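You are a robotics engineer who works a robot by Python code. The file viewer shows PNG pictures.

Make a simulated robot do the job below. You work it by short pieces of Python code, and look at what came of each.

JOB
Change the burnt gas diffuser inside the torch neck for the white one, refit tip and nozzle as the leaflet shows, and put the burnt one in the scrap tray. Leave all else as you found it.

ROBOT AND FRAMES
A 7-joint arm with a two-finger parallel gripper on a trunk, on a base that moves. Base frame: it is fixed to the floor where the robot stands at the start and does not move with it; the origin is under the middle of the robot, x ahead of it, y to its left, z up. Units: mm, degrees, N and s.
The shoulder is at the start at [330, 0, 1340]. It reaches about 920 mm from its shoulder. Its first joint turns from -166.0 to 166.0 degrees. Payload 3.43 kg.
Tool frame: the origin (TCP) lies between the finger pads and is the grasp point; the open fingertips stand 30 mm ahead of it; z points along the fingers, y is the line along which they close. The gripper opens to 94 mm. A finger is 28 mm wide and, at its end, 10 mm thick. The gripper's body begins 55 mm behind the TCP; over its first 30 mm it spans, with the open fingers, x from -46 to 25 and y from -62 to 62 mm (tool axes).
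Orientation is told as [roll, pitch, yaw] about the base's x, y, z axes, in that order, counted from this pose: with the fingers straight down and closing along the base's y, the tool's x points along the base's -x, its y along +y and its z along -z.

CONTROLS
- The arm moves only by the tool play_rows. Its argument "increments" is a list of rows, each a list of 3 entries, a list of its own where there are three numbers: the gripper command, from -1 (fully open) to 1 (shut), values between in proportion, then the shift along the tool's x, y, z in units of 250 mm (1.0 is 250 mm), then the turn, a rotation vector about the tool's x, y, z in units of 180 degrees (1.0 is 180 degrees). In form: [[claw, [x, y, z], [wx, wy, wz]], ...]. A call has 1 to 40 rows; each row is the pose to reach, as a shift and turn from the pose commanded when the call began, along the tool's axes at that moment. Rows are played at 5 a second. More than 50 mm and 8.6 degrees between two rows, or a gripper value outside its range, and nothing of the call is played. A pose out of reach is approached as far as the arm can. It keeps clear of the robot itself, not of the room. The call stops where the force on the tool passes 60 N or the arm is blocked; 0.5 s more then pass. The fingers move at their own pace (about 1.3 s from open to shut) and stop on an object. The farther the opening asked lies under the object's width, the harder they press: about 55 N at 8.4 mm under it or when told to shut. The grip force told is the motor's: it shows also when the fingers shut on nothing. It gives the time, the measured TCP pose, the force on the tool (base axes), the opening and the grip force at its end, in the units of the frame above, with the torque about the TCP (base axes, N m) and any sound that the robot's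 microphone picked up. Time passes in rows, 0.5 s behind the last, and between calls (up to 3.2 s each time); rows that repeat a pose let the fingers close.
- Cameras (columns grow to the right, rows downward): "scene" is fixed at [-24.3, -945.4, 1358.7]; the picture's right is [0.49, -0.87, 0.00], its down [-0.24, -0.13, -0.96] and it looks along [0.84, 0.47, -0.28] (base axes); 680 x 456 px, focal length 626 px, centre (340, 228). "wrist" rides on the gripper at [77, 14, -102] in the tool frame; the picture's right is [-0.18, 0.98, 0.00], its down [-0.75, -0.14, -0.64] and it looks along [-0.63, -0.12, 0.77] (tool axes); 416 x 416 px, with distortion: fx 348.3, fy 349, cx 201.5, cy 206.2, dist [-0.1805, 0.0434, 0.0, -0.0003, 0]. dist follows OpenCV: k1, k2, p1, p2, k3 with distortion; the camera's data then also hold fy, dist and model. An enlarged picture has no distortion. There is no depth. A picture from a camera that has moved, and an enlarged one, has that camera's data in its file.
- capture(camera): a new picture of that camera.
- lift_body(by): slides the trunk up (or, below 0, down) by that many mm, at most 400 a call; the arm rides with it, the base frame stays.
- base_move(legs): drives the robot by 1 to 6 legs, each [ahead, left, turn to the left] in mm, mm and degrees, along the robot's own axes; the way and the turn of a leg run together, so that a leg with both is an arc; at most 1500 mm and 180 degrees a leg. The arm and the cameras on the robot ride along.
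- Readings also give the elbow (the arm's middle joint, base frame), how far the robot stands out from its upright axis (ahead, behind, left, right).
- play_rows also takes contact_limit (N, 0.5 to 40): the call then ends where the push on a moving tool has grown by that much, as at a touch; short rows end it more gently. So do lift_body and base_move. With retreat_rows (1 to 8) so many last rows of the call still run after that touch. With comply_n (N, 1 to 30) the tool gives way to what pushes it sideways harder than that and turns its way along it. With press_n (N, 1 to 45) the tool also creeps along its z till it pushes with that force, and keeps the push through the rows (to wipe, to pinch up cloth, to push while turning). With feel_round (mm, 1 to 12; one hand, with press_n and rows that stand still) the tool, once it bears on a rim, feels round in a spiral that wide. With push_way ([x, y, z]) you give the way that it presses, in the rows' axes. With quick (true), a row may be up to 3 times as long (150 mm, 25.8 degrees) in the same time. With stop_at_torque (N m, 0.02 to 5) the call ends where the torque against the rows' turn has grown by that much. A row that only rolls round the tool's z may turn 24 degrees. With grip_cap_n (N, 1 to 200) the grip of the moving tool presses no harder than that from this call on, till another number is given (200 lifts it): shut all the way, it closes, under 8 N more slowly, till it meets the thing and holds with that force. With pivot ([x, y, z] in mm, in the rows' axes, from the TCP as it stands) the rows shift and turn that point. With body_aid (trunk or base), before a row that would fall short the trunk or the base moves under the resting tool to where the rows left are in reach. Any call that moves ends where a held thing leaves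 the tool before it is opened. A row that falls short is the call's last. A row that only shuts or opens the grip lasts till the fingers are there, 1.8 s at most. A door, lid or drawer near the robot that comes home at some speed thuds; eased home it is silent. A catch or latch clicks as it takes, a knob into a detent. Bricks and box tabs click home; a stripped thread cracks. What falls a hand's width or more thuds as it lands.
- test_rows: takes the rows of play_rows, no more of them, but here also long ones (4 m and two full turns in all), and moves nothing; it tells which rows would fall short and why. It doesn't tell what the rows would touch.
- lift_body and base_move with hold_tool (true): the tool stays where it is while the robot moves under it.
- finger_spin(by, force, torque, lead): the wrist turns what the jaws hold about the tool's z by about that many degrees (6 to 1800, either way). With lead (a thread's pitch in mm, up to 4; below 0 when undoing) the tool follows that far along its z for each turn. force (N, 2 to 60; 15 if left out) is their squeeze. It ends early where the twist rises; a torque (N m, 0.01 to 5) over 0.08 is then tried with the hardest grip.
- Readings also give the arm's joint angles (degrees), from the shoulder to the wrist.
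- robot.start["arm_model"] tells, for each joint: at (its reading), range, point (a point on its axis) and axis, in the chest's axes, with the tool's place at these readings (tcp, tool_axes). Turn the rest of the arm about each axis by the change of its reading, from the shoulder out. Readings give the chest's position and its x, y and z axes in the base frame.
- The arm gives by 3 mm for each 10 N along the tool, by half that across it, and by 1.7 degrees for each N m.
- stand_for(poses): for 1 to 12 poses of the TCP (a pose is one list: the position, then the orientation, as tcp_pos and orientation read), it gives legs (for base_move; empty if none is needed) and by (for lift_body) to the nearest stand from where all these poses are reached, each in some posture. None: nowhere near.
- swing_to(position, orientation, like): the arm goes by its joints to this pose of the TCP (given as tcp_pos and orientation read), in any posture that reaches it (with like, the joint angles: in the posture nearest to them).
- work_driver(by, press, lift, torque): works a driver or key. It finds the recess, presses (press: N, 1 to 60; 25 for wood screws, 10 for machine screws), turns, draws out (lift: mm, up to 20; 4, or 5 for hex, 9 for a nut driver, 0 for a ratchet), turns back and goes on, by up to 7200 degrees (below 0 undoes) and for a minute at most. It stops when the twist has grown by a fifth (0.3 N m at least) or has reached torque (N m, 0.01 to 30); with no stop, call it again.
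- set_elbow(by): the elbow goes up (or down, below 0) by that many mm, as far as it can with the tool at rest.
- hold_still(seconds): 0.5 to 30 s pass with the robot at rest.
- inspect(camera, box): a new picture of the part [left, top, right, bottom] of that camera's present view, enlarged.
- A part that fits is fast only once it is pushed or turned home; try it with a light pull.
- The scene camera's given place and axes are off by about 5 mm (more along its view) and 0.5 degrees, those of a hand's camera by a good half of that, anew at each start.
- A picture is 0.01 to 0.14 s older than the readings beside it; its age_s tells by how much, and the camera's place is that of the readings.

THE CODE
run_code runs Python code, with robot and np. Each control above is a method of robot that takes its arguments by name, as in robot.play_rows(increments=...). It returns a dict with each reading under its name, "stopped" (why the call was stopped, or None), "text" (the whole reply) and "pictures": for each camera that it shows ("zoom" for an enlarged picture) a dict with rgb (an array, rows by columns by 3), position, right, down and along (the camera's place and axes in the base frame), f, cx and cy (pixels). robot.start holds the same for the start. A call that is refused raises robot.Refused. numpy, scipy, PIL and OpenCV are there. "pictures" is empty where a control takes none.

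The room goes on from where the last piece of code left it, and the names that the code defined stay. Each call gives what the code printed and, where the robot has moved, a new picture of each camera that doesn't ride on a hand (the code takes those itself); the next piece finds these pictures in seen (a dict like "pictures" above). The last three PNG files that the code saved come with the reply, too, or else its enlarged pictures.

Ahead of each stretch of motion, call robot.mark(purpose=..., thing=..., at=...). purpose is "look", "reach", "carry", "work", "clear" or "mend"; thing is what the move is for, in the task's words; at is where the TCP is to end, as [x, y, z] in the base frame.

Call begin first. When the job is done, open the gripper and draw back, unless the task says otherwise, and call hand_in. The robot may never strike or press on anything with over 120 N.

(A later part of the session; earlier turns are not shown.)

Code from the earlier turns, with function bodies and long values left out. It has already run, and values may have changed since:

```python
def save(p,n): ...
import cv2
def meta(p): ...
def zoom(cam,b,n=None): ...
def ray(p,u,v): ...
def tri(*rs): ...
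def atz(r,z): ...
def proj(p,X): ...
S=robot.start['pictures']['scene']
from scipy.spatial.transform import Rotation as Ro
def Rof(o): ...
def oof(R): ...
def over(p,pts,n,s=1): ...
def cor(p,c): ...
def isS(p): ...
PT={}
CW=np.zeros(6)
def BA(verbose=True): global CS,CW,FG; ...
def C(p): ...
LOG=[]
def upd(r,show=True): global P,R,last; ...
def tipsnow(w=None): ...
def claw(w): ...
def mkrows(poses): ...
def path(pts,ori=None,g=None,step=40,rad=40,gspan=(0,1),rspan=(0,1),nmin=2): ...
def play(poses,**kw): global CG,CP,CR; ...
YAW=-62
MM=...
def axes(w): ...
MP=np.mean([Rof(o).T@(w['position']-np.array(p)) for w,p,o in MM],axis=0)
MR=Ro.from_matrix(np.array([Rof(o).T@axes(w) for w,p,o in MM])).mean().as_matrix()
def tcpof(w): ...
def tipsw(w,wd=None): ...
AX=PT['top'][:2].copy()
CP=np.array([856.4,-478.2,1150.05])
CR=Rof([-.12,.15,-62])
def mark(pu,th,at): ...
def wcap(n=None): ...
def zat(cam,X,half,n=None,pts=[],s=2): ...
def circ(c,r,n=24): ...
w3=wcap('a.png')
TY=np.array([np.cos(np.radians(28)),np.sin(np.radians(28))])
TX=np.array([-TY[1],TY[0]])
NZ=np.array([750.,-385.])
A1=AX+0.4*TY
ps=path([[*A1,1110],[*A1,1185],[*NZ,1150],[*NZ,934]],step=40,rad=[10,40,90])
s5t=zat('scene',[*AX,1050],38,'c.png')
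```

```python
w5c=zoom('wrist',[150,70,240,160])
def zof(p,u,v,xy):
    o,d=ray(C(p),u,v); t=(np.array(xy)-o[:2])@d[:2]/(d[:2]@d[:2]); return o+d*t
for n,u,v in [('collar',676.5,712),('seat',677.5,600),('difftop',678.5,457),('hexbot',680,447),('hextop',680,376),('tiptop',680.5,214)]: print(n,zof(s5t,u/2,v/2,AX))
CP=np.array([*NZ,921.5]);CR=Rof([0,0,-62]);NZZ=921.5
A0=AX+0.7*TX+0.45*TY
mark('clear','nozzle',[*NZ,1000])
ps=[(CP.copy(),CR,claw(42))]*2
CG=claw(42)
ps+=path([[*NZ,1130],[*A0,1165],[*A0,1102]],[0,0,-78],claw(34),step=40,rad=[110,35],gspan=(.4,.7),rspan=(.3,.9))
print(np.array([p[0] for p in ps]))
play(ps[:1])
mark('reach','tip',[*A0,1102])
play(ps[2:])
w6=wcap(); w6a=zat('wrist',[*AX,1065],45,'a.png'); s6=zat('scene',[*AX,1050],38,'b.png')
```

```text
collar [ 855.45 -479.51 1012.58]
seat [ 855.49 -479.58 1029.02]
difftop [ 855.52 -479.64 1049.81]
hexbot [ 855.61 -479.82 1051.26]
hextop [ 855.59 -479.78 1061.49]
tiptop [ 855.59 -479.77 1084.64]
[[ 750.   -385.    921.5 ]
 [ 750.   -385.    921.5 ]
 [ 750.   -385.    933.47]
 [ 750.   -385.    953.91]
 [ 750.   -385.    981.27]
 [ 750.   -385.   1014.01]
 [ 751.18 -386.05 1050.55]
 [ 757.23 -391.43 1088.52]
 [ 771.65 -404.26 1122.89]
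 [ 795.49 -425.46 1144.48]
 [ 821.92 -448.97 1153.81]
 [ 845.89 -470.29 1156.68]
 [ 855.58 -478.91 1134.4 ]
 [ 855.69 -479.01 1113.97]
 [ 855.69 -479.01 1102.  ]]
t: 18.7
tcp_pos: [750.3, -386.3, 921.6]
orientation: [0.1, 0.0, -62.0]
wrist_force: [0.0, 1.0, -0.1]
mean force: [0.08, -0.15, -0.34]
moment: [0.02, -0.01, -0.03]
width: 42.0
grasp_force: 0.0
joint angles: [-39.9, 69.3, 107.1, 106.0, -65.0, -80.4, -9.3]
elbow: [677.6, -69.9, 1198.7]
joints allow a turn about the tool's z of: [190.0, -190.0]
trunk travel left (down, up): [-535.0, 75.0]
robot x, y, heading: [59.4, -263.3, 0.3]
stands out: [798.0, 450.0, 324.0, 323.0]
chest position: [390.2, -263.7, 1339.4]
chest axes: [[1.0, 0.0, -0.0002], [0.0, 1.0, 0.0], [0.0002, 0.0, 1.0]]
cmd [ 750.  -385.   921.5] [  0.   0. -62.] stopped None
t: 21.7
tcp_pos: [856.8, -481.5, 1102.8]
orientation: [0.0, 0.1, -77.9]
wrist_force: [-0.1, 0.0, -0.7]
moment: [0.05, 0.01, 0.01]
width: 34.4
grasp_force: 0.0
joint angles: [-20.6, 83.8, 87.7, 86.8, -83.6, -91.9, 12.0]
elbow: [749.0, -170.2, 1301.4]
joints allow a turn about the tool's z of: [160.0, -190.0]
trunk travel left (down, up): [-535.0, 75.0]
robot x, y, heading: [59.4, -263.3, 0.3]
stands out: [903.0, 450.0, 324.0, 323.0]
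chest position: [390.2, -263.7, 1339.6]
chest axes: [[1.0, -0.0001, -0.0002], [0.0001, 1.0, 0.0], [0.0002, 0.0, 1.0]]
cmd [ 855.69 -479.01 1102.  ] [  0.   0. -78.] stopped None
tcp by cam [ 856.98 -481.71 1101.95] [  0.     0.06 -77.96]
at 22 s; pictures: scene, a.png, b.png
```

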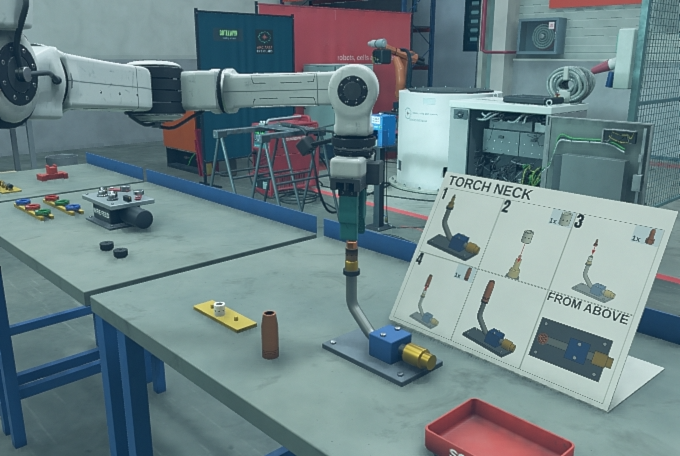

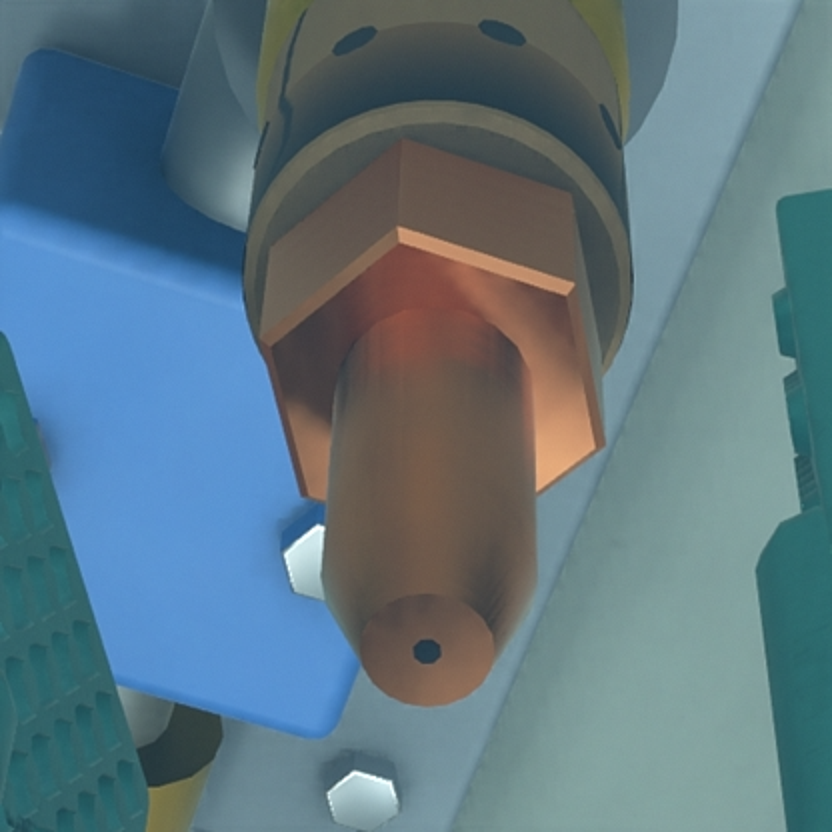

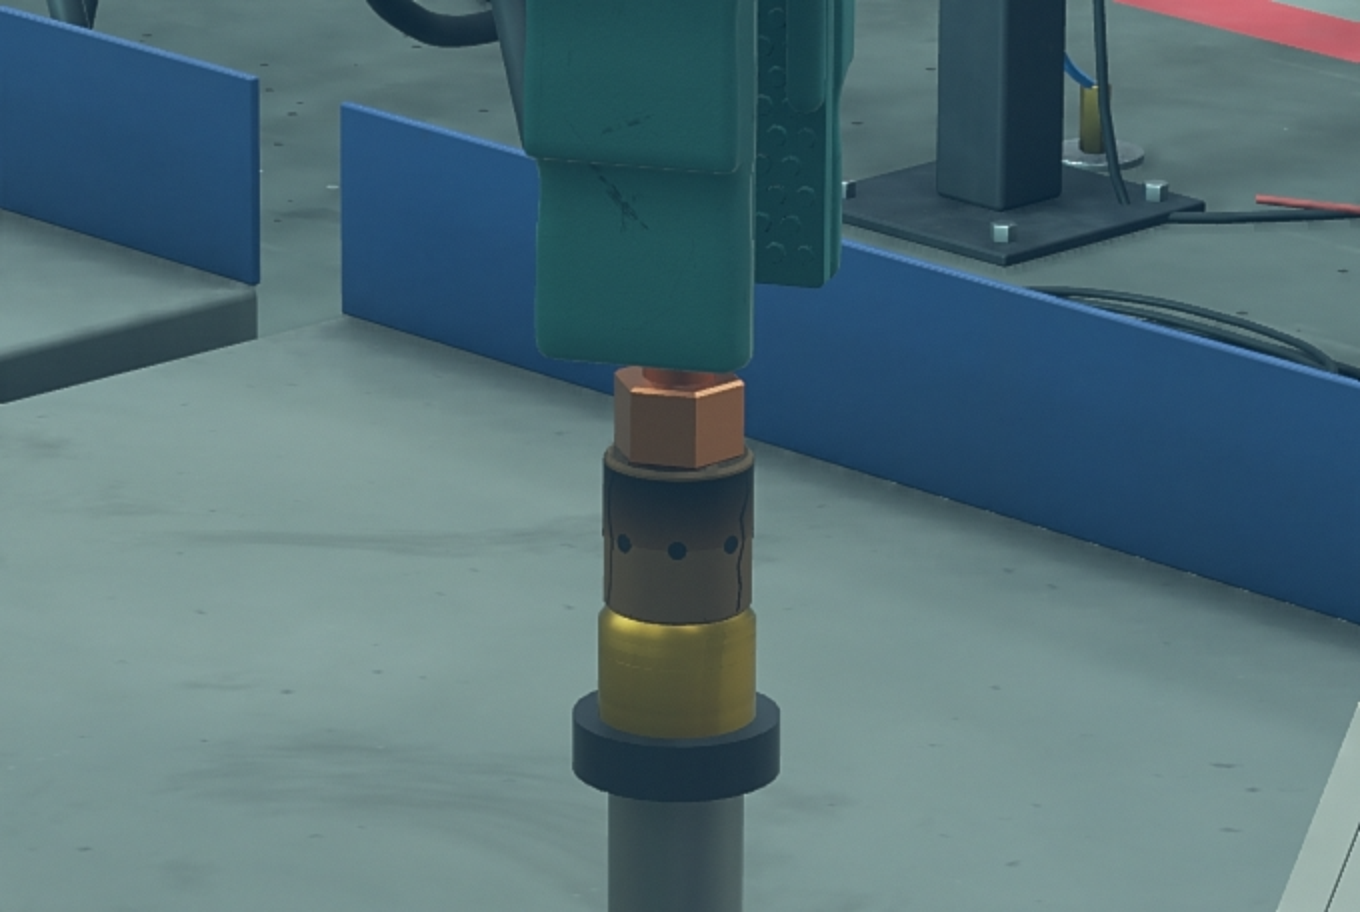

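```python
def T(p):
    q=dict(p);q['position']=MP.copy();q['right'],q['down'],q['along']=MR.T; return cor(q,CW)
def Wat(p,P_,R_):
    q=T(p);q['position']=P_+R_@q['position']
    for k in('right','down','along'): q[k]=R_@q[k]
    return q
for z in (16.5,17.5,18.5): print(atz(ray(T(w6a),427/2,651/2),z))
hv=[atz(ray(T(w6a),u/2,v/2),41) for u,v in [(400,243),(568,296),(597,447),(307,497),(271,346)]];print(np.array(hv)); print((hv[1]+hv[2]+hv[3]+hv[4])/4)
R6=Rof([0,0.05,-77.95])
for off in (0,-1):
    P6=np.array([*(AX+off*TX),1102.3])
    print(off,[2*proj(C(s6),P6+R6@np.array([x,y*(17.2+FG[1]),30])) for x,y in[(-14,-1),(-14,1)]],2*proj(C(s6),P6+R6@np.array([14,-27.2,30])),2*proj(C(s6),P6+R6@np.array([-14,27.2,30])))
print(2*proj(C(s6),[*AX,1072]))
w6b=zoom('wrist',[60,0,270,210]);over(Wat(w6b,np.array([*(AX-1*TX),1102.3]),R6),PT.values(),'a.png',2)
sN=zat('scene',[*NZ,915],38,'b.png',circ([*NZ,876.5],14)+circ([*NZ,952.5],10.5))
```

```text
[ 1.77 -0.06 16.5 ]
[ 1.13 -0.21 17.5 ]
[ 0.49 -0.35 18.5 ]
[[ 9.84 -0.34 41.  ]
 [ 5.56  7.36 41.  ]
 [-3.11  7.46 41.  ]
 [-3.37 -7.95 41.  ]
 [ 5.48 -7.86 41.  ]]
[ 1.14 -0.25 41.  ]
0 [array([743.52, 345.4 ]), array([813.44, 273.6 ])] [524.71 346.48] [830.13 256.46]
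-1 [array([750.96, 345.42]), array([820.64, 273.62])] [532.15 346.51] [837.27 256.49]
[680.72 302.67]
at 22 s; pictures: a.png, b.png
```

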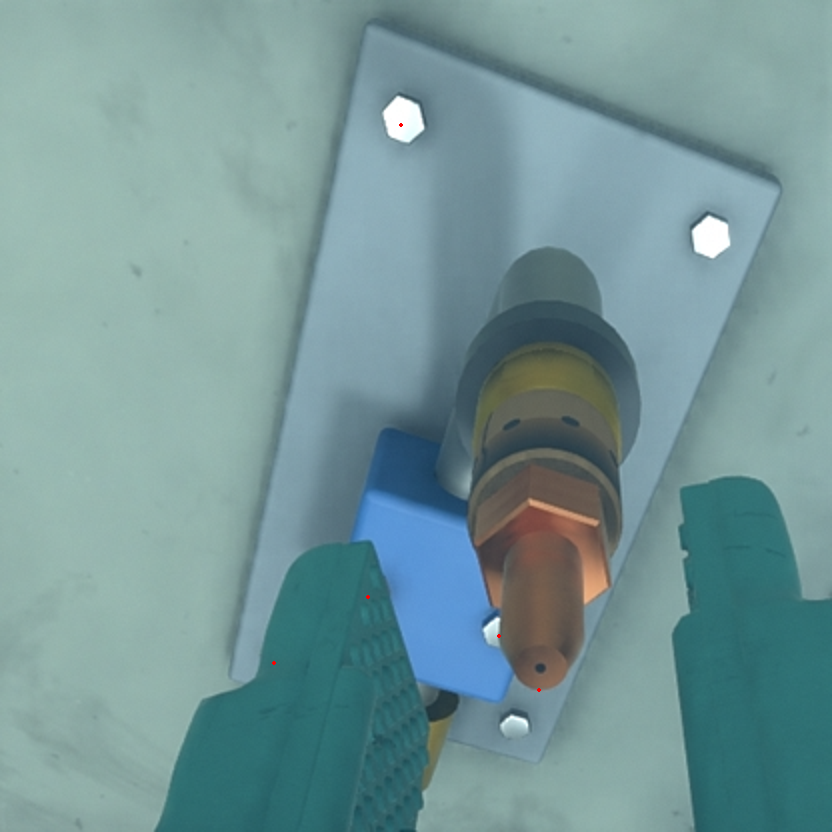

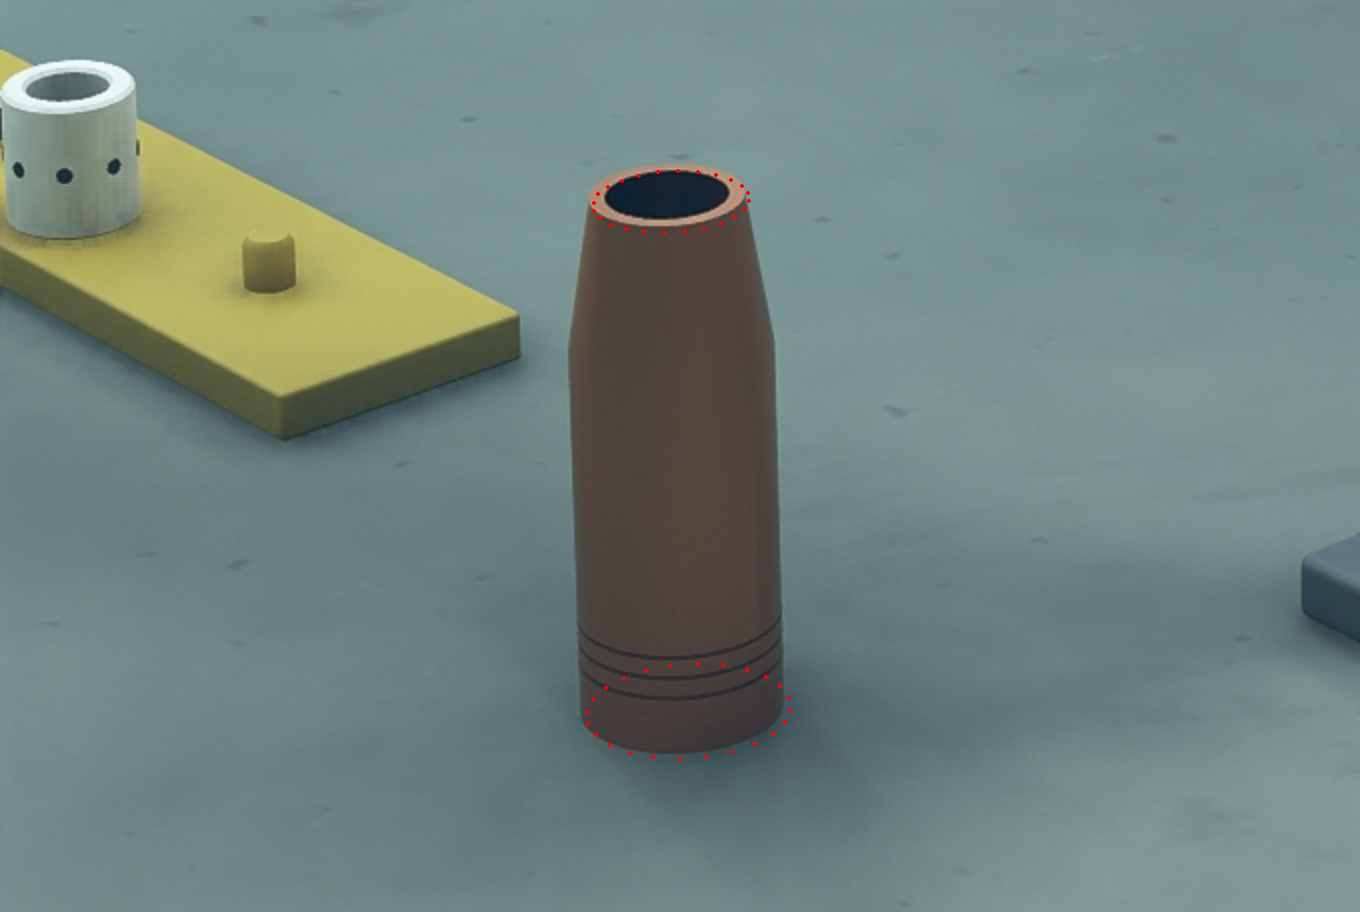

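```python
tgt=CP+CR@np.array([1.55,-0.05,18.2])
mark('reach','tip',tgt)
play(path([tgt],g=claw(26),step=10))
w7=wcap(); w7a=zat('wrist',[*AX,1068],55,'a.png'); s7=zat('scene',[*AX,1050],38,'b.png')
```

```text
t: 22.7
tcp_pos: [855.2, -478.7, 1085.1]
orientation: [0.0, 0.1, -77.9]
wrist_force: [-0.6, 0.1, -0.3]
moment: [-0.03, -0.03, 0.01]
width: 26.2
grasp_force: 0.1
joint angles: [-21.0, 83.0, 89.7, 87.2, -83.0, -90.0, 11.9]
elbow: [747.1, -167.4, 1296.3]
joints allow a turn about the tool's z of: [160.0, -190.0]
trunk travel left (down, up): [-535.0, 75.0]
robot x, y, heading: [59.4, -263.3, 0.3]
stands out: [900.0, 450.0, 324.0, 323.0]
chest position: [390.2, -263.7, 1339.3]
chest axes: [[1.0, 0.0, -0.0002], [0.0, 1.0, 0.0], [0.0002, 0.0, 1.0]]
cmd [ 855.32 -477.51 1083.8 ] [  0.   0. -78.] stopped None
tcp by cam [ 854.48 -480.78 1083.82] [ -0.07   0.1  -78.06]
at 23 s; pictures: scene, a.png, b.png
```

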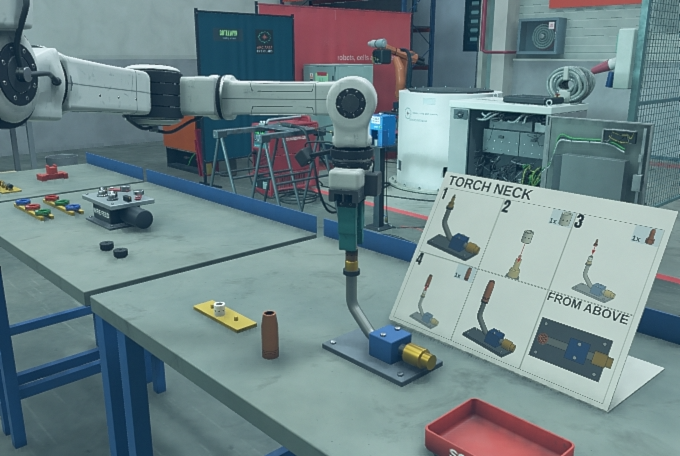

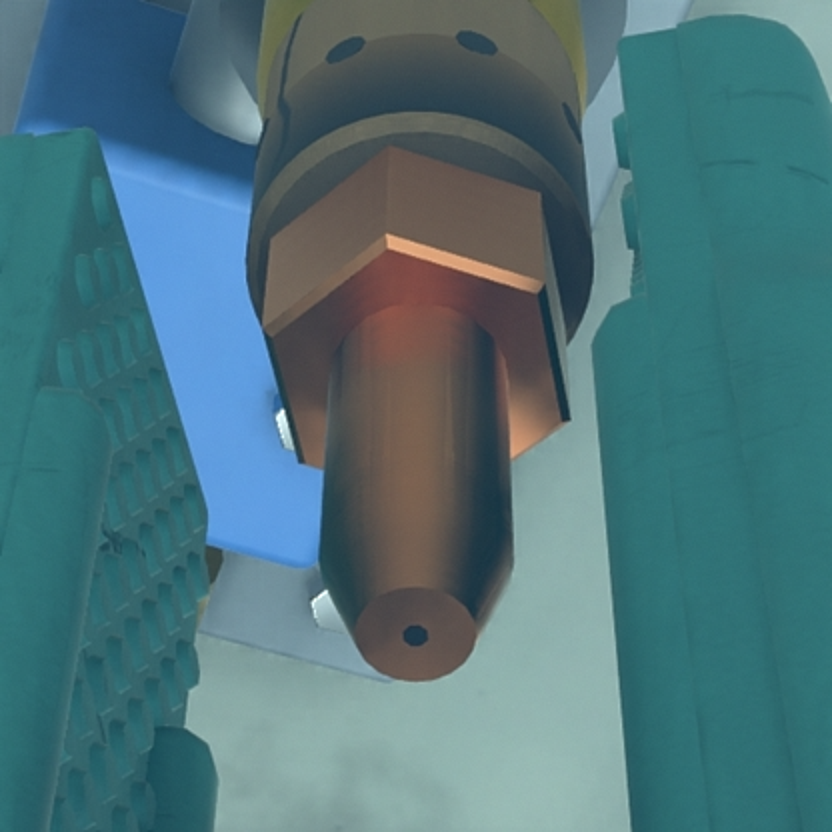

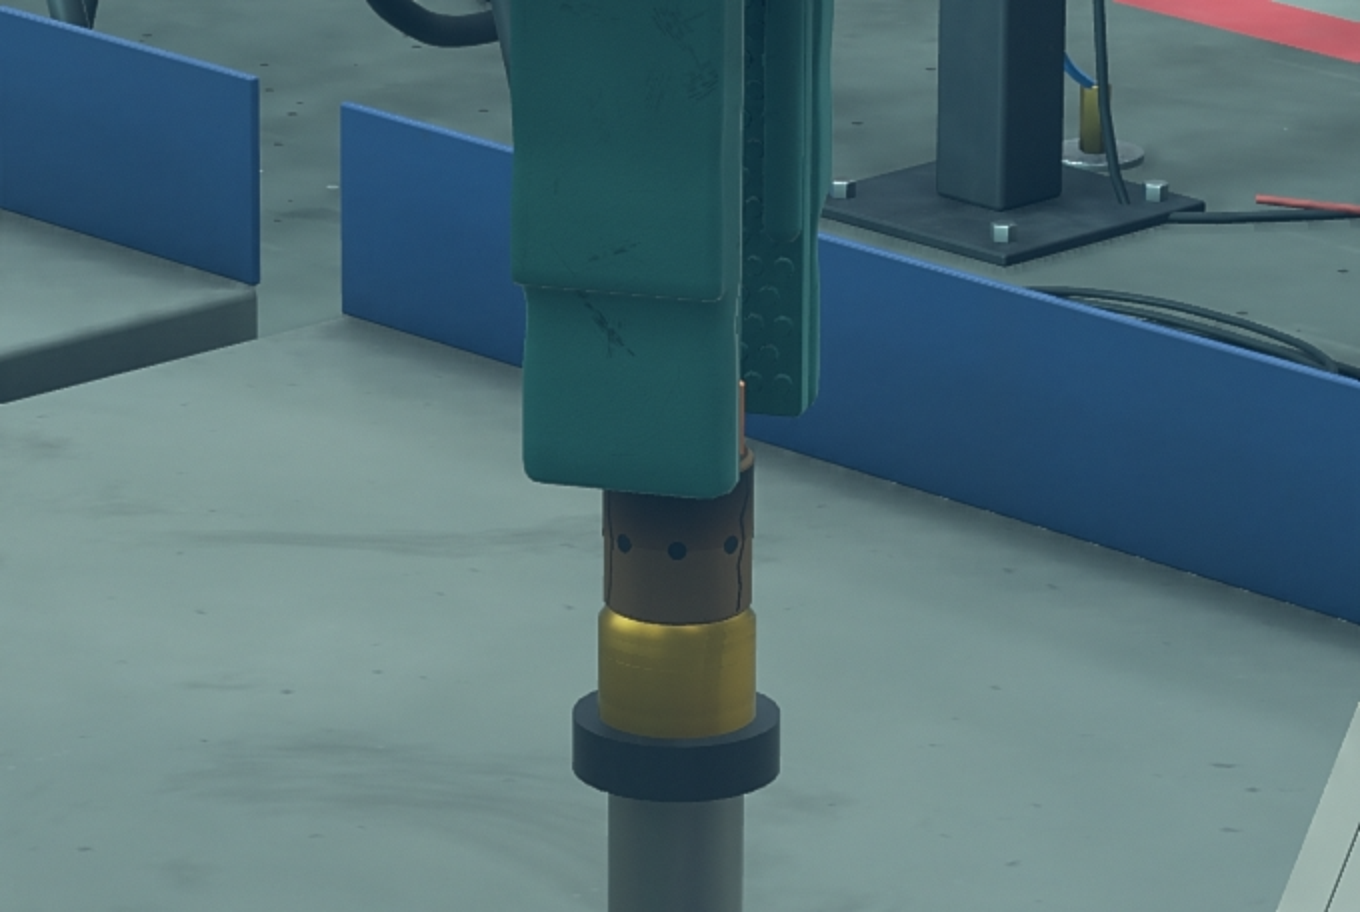

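```python
for z in (-3,-2,-1): print(atz(ray(T(w7a),415/2,635/2),z))
for z in (21,22):
    hv=[atz(ray(T(w7a),u/2,v/2),z) for u,v in [(387,251),(537,294),(562,421),(304,463),(272,336)]]; print((hv[1]+hv[2]+hv[3]+hv[4])/4,hv[1]+hv[2]-hv[3]-hv[4])
for off in (0,1):
    P7=np.array([*(AX+off*TX),1082.3])
    print(off,[2*proj(C(s7),P7+R6@np.array([x,y*(13.1+FG[1]),30])) for x,y in[(-14,-1),(-14,1)]],2*proj(C(s7),P7+R6@np.array([14,-23.1,30])),2*proj(C(s7),P7+R6@np.array([-14,23.1,30])))
am=robot.start['arm_model']
def FK(q):
    Rm=np.eye(3);t=np.zeros(3)
    for a,p,d in zip(am['axis'],am['point'],np.array(q)-am['at']):
        Q=Ro.from_rotvec(np.radians(d)*np.array(a)/np.linalg.norm(a)).as_matrix();p=np.array(p)
        t=t+Rm@(p-Q@p);Rm=Rm@Q
    return Rm@am['tcp']+t
for l in LOG: print(FK(l['joint angles'])+[390.2,-263.7,1339.4],l['tcp_pos'])
```

```text
[ 0.63  1.48 -3.  ]
[-0.15  1.32 -2.  ]
[-0.92  1.16 -1.  ]
[ 0.01  1.26 21.  ] [ 0.32 30.    0.  ]
[-0.62  1.14 22.  ] [ 0.32 30.25  0.  ]
0 [array([750.73, 478.36]), array([804.6 , 419.56])] [533.88 479.5 ] [821.33 401.3 ]
1 [array([743.35, 478.33]), array([797.41, 419.53])] [526.51 479.47] [814.2  401.27]
[ 495.31 -659.37 1281.38] [495.7, -660.1, 1280.8]
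[ 856.65 -477.07 1151.72] [857.4, -477.7, 1150.2]
[ 855.08 -480.13 1056.64] [855.5, -480.1, 1058.6]
[ 856.62 -479.87 1057.69] [854.4, -478.9, 1058.2]
[ 855.52 -479.96 1085.8 ] [855.3, -480.4, 1085.3]
[ 751.55 -384.59  934.88] [751.1, -385.4, 934.1]
[ 750.16 -385.94  923.44] [750.1, -386.3, 921.9]
[ 750.26 -385.65  922.67] [750.3, -386.3, 921.6]
[ 857.93 -480.52 1103.06] [856.8, -481.5, 1102.8]
[ 854.99 -478.63 1084.89] [855.2, -478.7, 1085.1]
at 23 s; pictures: none, as the robot has not moved
```

```python
def hole(p,X,win=25):
    u,v=proj(T(p),X);g=np.asarray(p['rgb']).astype(float)[...,0]
    u0,v0=int(u-win),int(v-win);s=cv2.GaussianBlur(g,(0,0),2)-cv2.GaussianBlur(g,(0,0),7)
    a=s[v0:v0+2*win,u0:u0+2*win];j,i=np.unravel_index(a.argmin(),a.shape);j+=v0;i+=u0
    b=g[j-9:j+10,i-9:i+10];m=b<(b.min()+np.median(b))/2;jj,ii=np.nonzero(m)
    return i-9+ii.mean()+.5,j-9+jj.mean()+.5
w7b=zat('wrist',[*AX,1068],55); s7b=zat('scene',[*AX,1050],38,'b.png')
for p in (w7a,w7b):
    h=hole(p,[0,1,-2]);print(h,atz(ray(T(p),*h),-2),p['age_s'])
```

```text
(np.float64(207.7828282828283), np.float64(317.87373737373736)) [-0.2   1.34 -2.  ] 0.098
(np.float64(207.81), np.float64(317.92)) [-0.2   1.34 -2.  ] 0.098
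at 23 s; pictures: b.png
```

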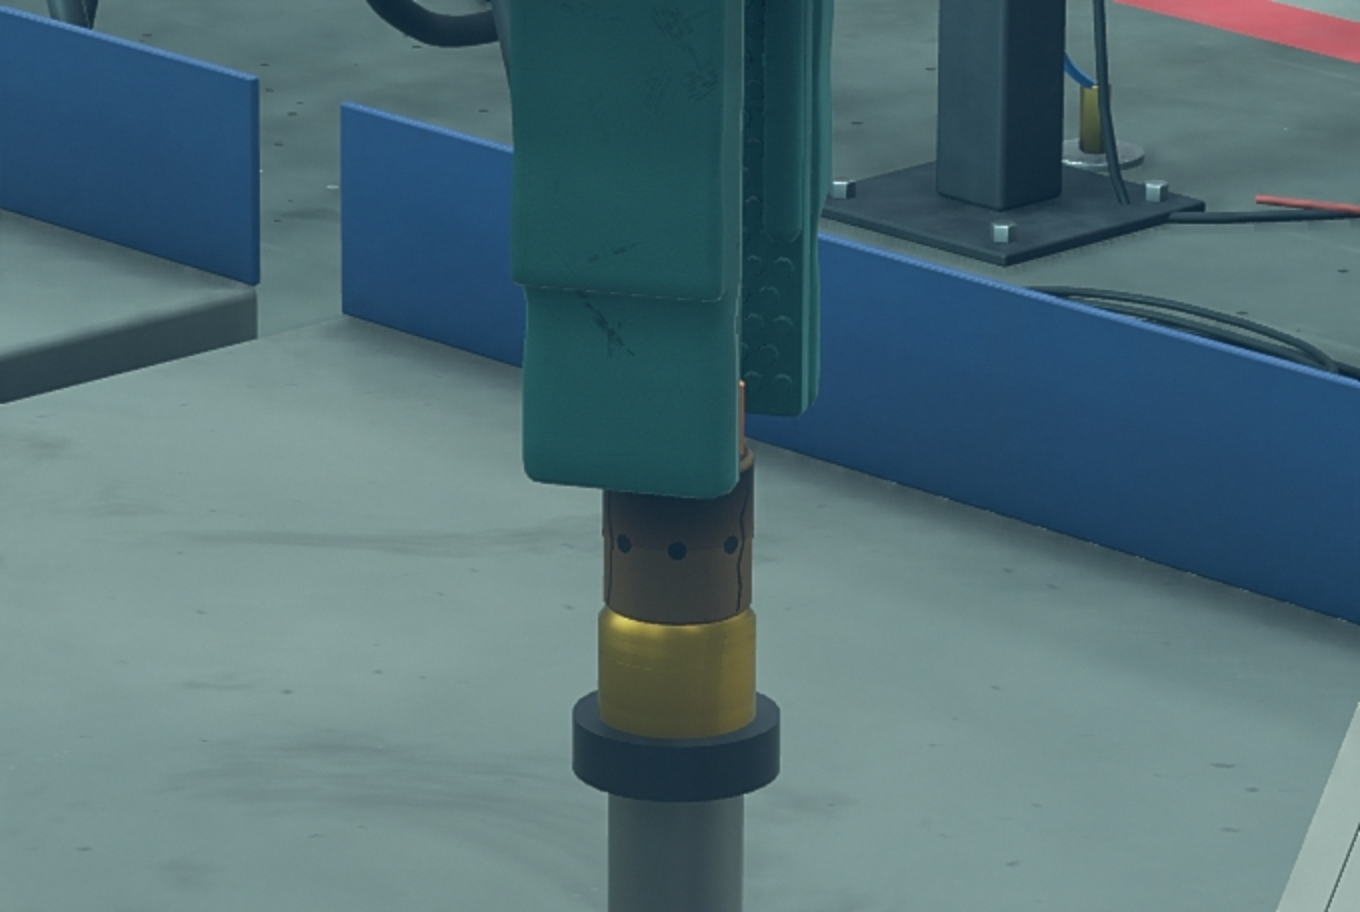

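```python
tgt=CP+CR@np.array([-0.55,1.2,0])
mark('reach','tip',tgt)
play([(tgt,CR,claw(22)),(tgt,CR,1.0)],grip_cap_n=40)
w8=wcap(); w8a=zat('wrist',[*AX,1068],55,'a.png'); s8=zat('scene',[*AX,1050],38,'b.png')
h=hole(w8a,[0,0,-2]);print(h,atz(ray(T(w8a),*h),-2))
```

```text
t: 23.6
tcp_pos: [855.8, -479.8, 1086.2]
orientation: [0.1, 0.2, -78.0]
wrist_force: [-3.9, -0.2, 0.1]
moment: [-0.01, -0.05, 0.01]
width: 15.2
grasp_force: 35.9
joint angles: [-20.8, 83.1, 89.6, 86.7, -83.0, -90.2, 12.1]
elbow: [746.7, -169.2, 1293.0]
joints allow a turn about the tool's z of: [160.0, -190.0]
trunk travel left (down, up): [-535.0, 75.0]
robot x, y, heading: [59.3, -263.3, 0.3]
stands out: [902.0, 450.0, 324.0, 323.0]
chest position: [390.0, -263.8, 1339.4]
chest axes: [[1.0, -0.0001, -0.0001], [0.0001, 1.0, 0.0], [0.0001, 0.0, 1.0]]
cmd [ 856.61 -477.8  1083.8 ] [  0.   0. -78.] stopped None
tcp by cam [ 855.45 -479.92 1084.68] [ -0.05   0.12 -78.04]
(np.float64(204.96464646464648), np.float64(309.74242424242425)) [ 0.76  0.31 -2.  ]
at 24 s; pictures: scene, a.png, b.png
```

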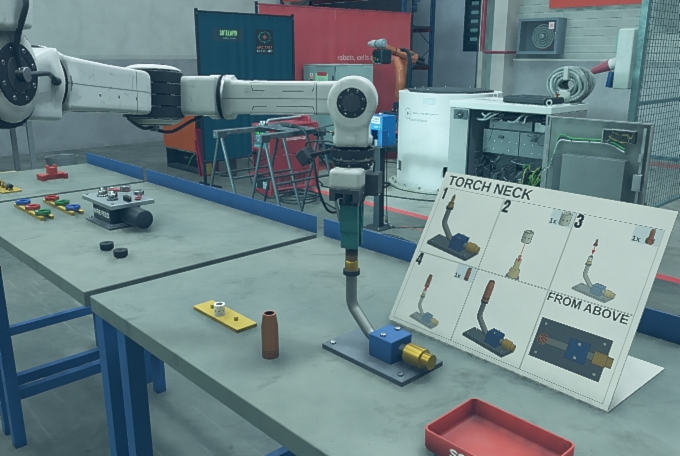

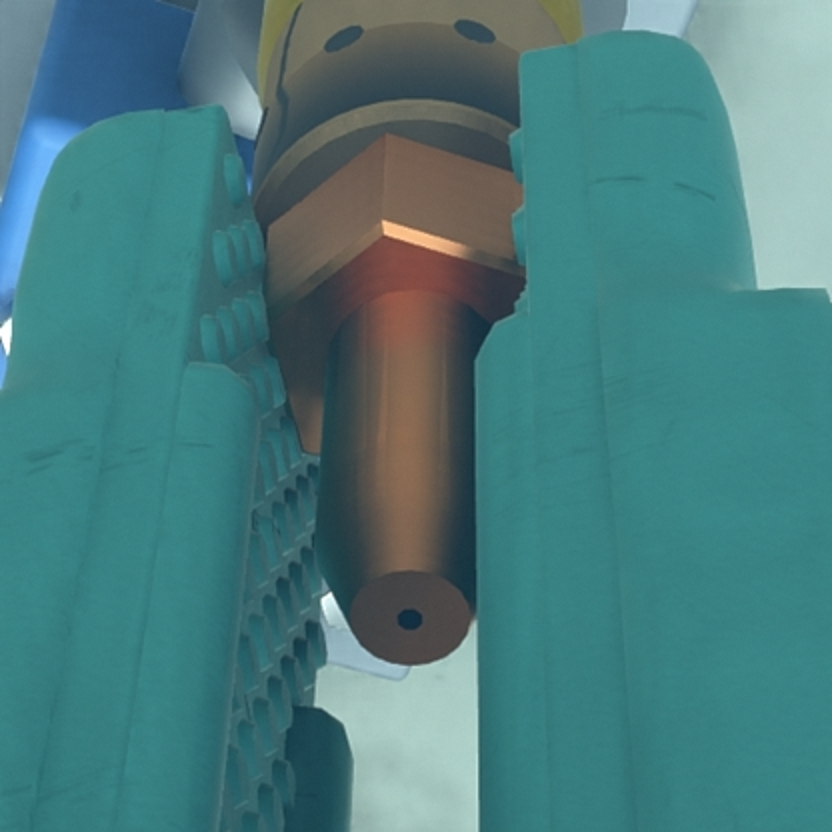

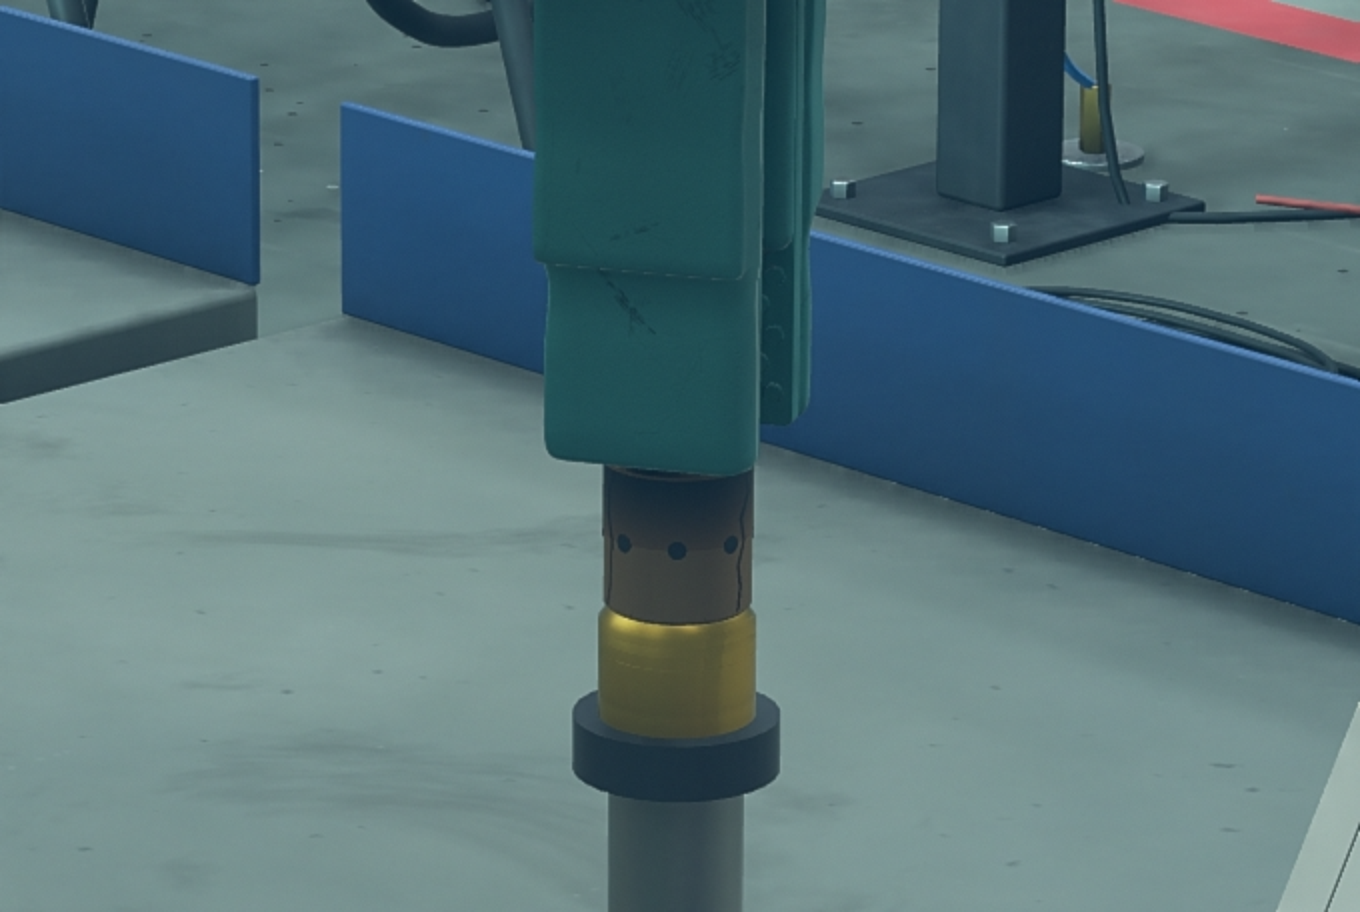

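```python
A_cmd=CP[:2]-0.5*CR[:2,1]; TIPZ=CP[2]
mark('work','tip',[*AX,1090])
upd(robot.finger_spin(by=-1800,force=30,torque=1.2,lead=-1.0))
w9=wcap(); w9a=zoom('wrist',[135,115,255,235]);over(w9a,[],'a.png',2); s9=zat('scene',[*AX,1050],38,'b.png')
```

```text
t: 86.4
tcp_pos: [856.6, -478.4, 1090.4]
orientation: [0.1, -0.1, 93.0]
wrist_force: [-0.2, 0.0, 0.1]
mean force: [-0.43, -0.02, 0.06]
moment: [0.02, -0.02, 0.02]
width: 25.5
grasp_force: 0.1
joint angles: [-16.0, 60.5, 60.1, 88.7, -56.4, -115.2, -150.0]
elbow: [719.9, -204.0, 1174.6]
trunk travel left (down, up): [-536.0, 74.0]
robot x, y, heading: [59.4, -263.3, 0.3]
stands out: [906.0, 450.0, 324.0, 323.0]
chest position: [390.5, -264.0, 1340.5]
chest axes: [[1.0, 0.0, -0.0002], [0.0, 1.0, 0.0], [0.0002, 0.0, 1.0]]
fingers rolled: -1430.0
strokes: 9
tcp by cam [ 855.36 -478.79 1089.28] [ 0.2  -0.14 92.94]
at 86 s; pictures: scene, a.png, b.png
```

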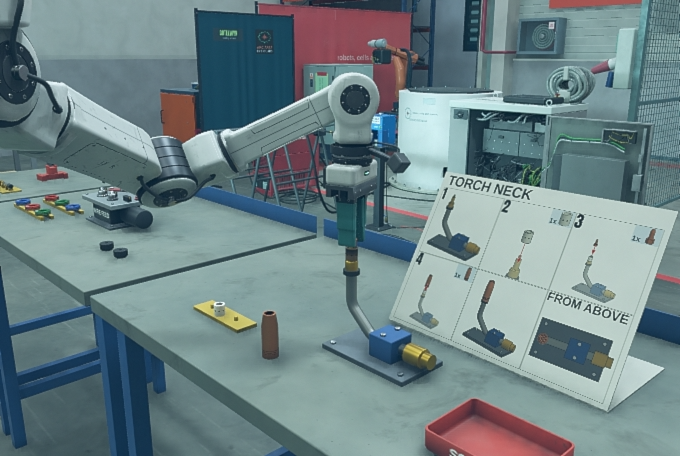

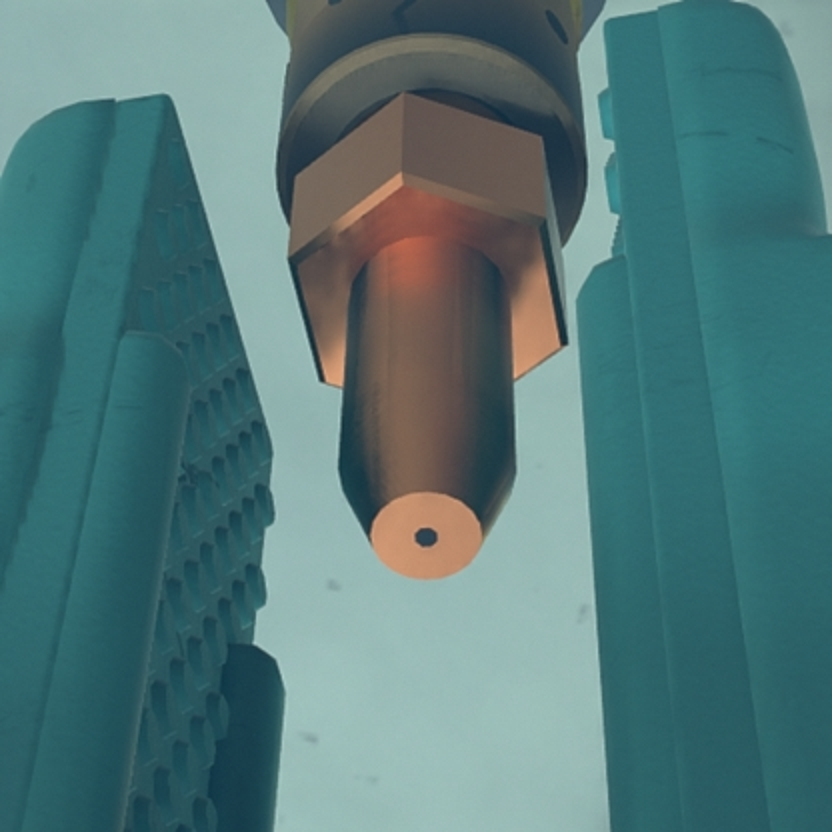

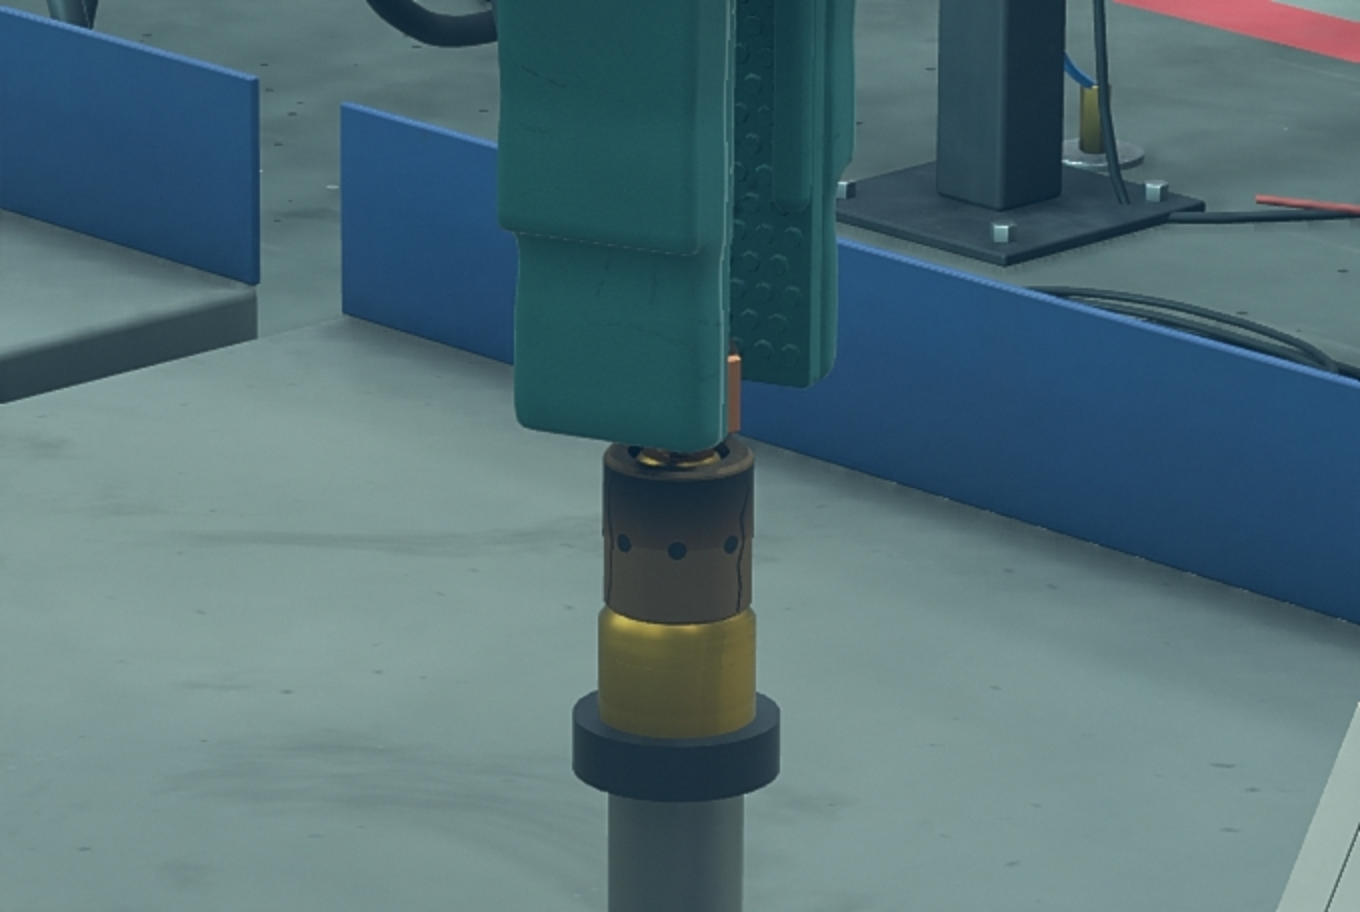

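```python
h=hole(w9a,[0,0,-2]);print(h,atz(ray(T(w9a),*h),-2))
mark('work','tip',[*AX,1093])
upd(robot.finger_spin(by=-1400,force=20,lead=-1.0))
w10=wcap(); w10a=zoom('wrist',[135,115,255,235]);over(w10a,[],'a.png',2); s10=zat('scene',[*AX,1050],38,'b.png')
```

```text
(np.float64(213.2560975609756), np.float64(268.5365853658537)) [ 1.72  0.84 -2.  ]
t: 98.4
tcp_pos: [856.4, -478.4, 1095.1]
orientation: [0.2, 0.1, 92.8]
wrist_force: [0.9, 0.0, -0.8]
moment: [0.04, 0.02, 0.01]
width: 15.4
grasp_force: 16.6
joint angles: [-17.5, 64.2, 64.7, 88.3, -61.5, -111.8, -152.3]
elbow: [721.0, -192.5, 1192.0]
trunk travel left (down, up): [-536.0, 74.0]
robot x, y, heading: [59.4, -263.3, 0.3]
stands out: [906.0, 450.0, 324.0, 323.0]
chest position: [389.7, -264.3, 1340.3]
chest axes: [[1.0, 0.0, -0.0002], [0.0, 1.0, 0.0], [0.0002, 0.0, 1.0]]
fingers rolled: -180.0
strokes: 2
stopped: it has come off its thread and is still held
tcp by cam [ 854.58 -478.1  1093.88] [ 0.16  0.08 92.84]
at 98 s; pictures: scene, a.png, b.png
```

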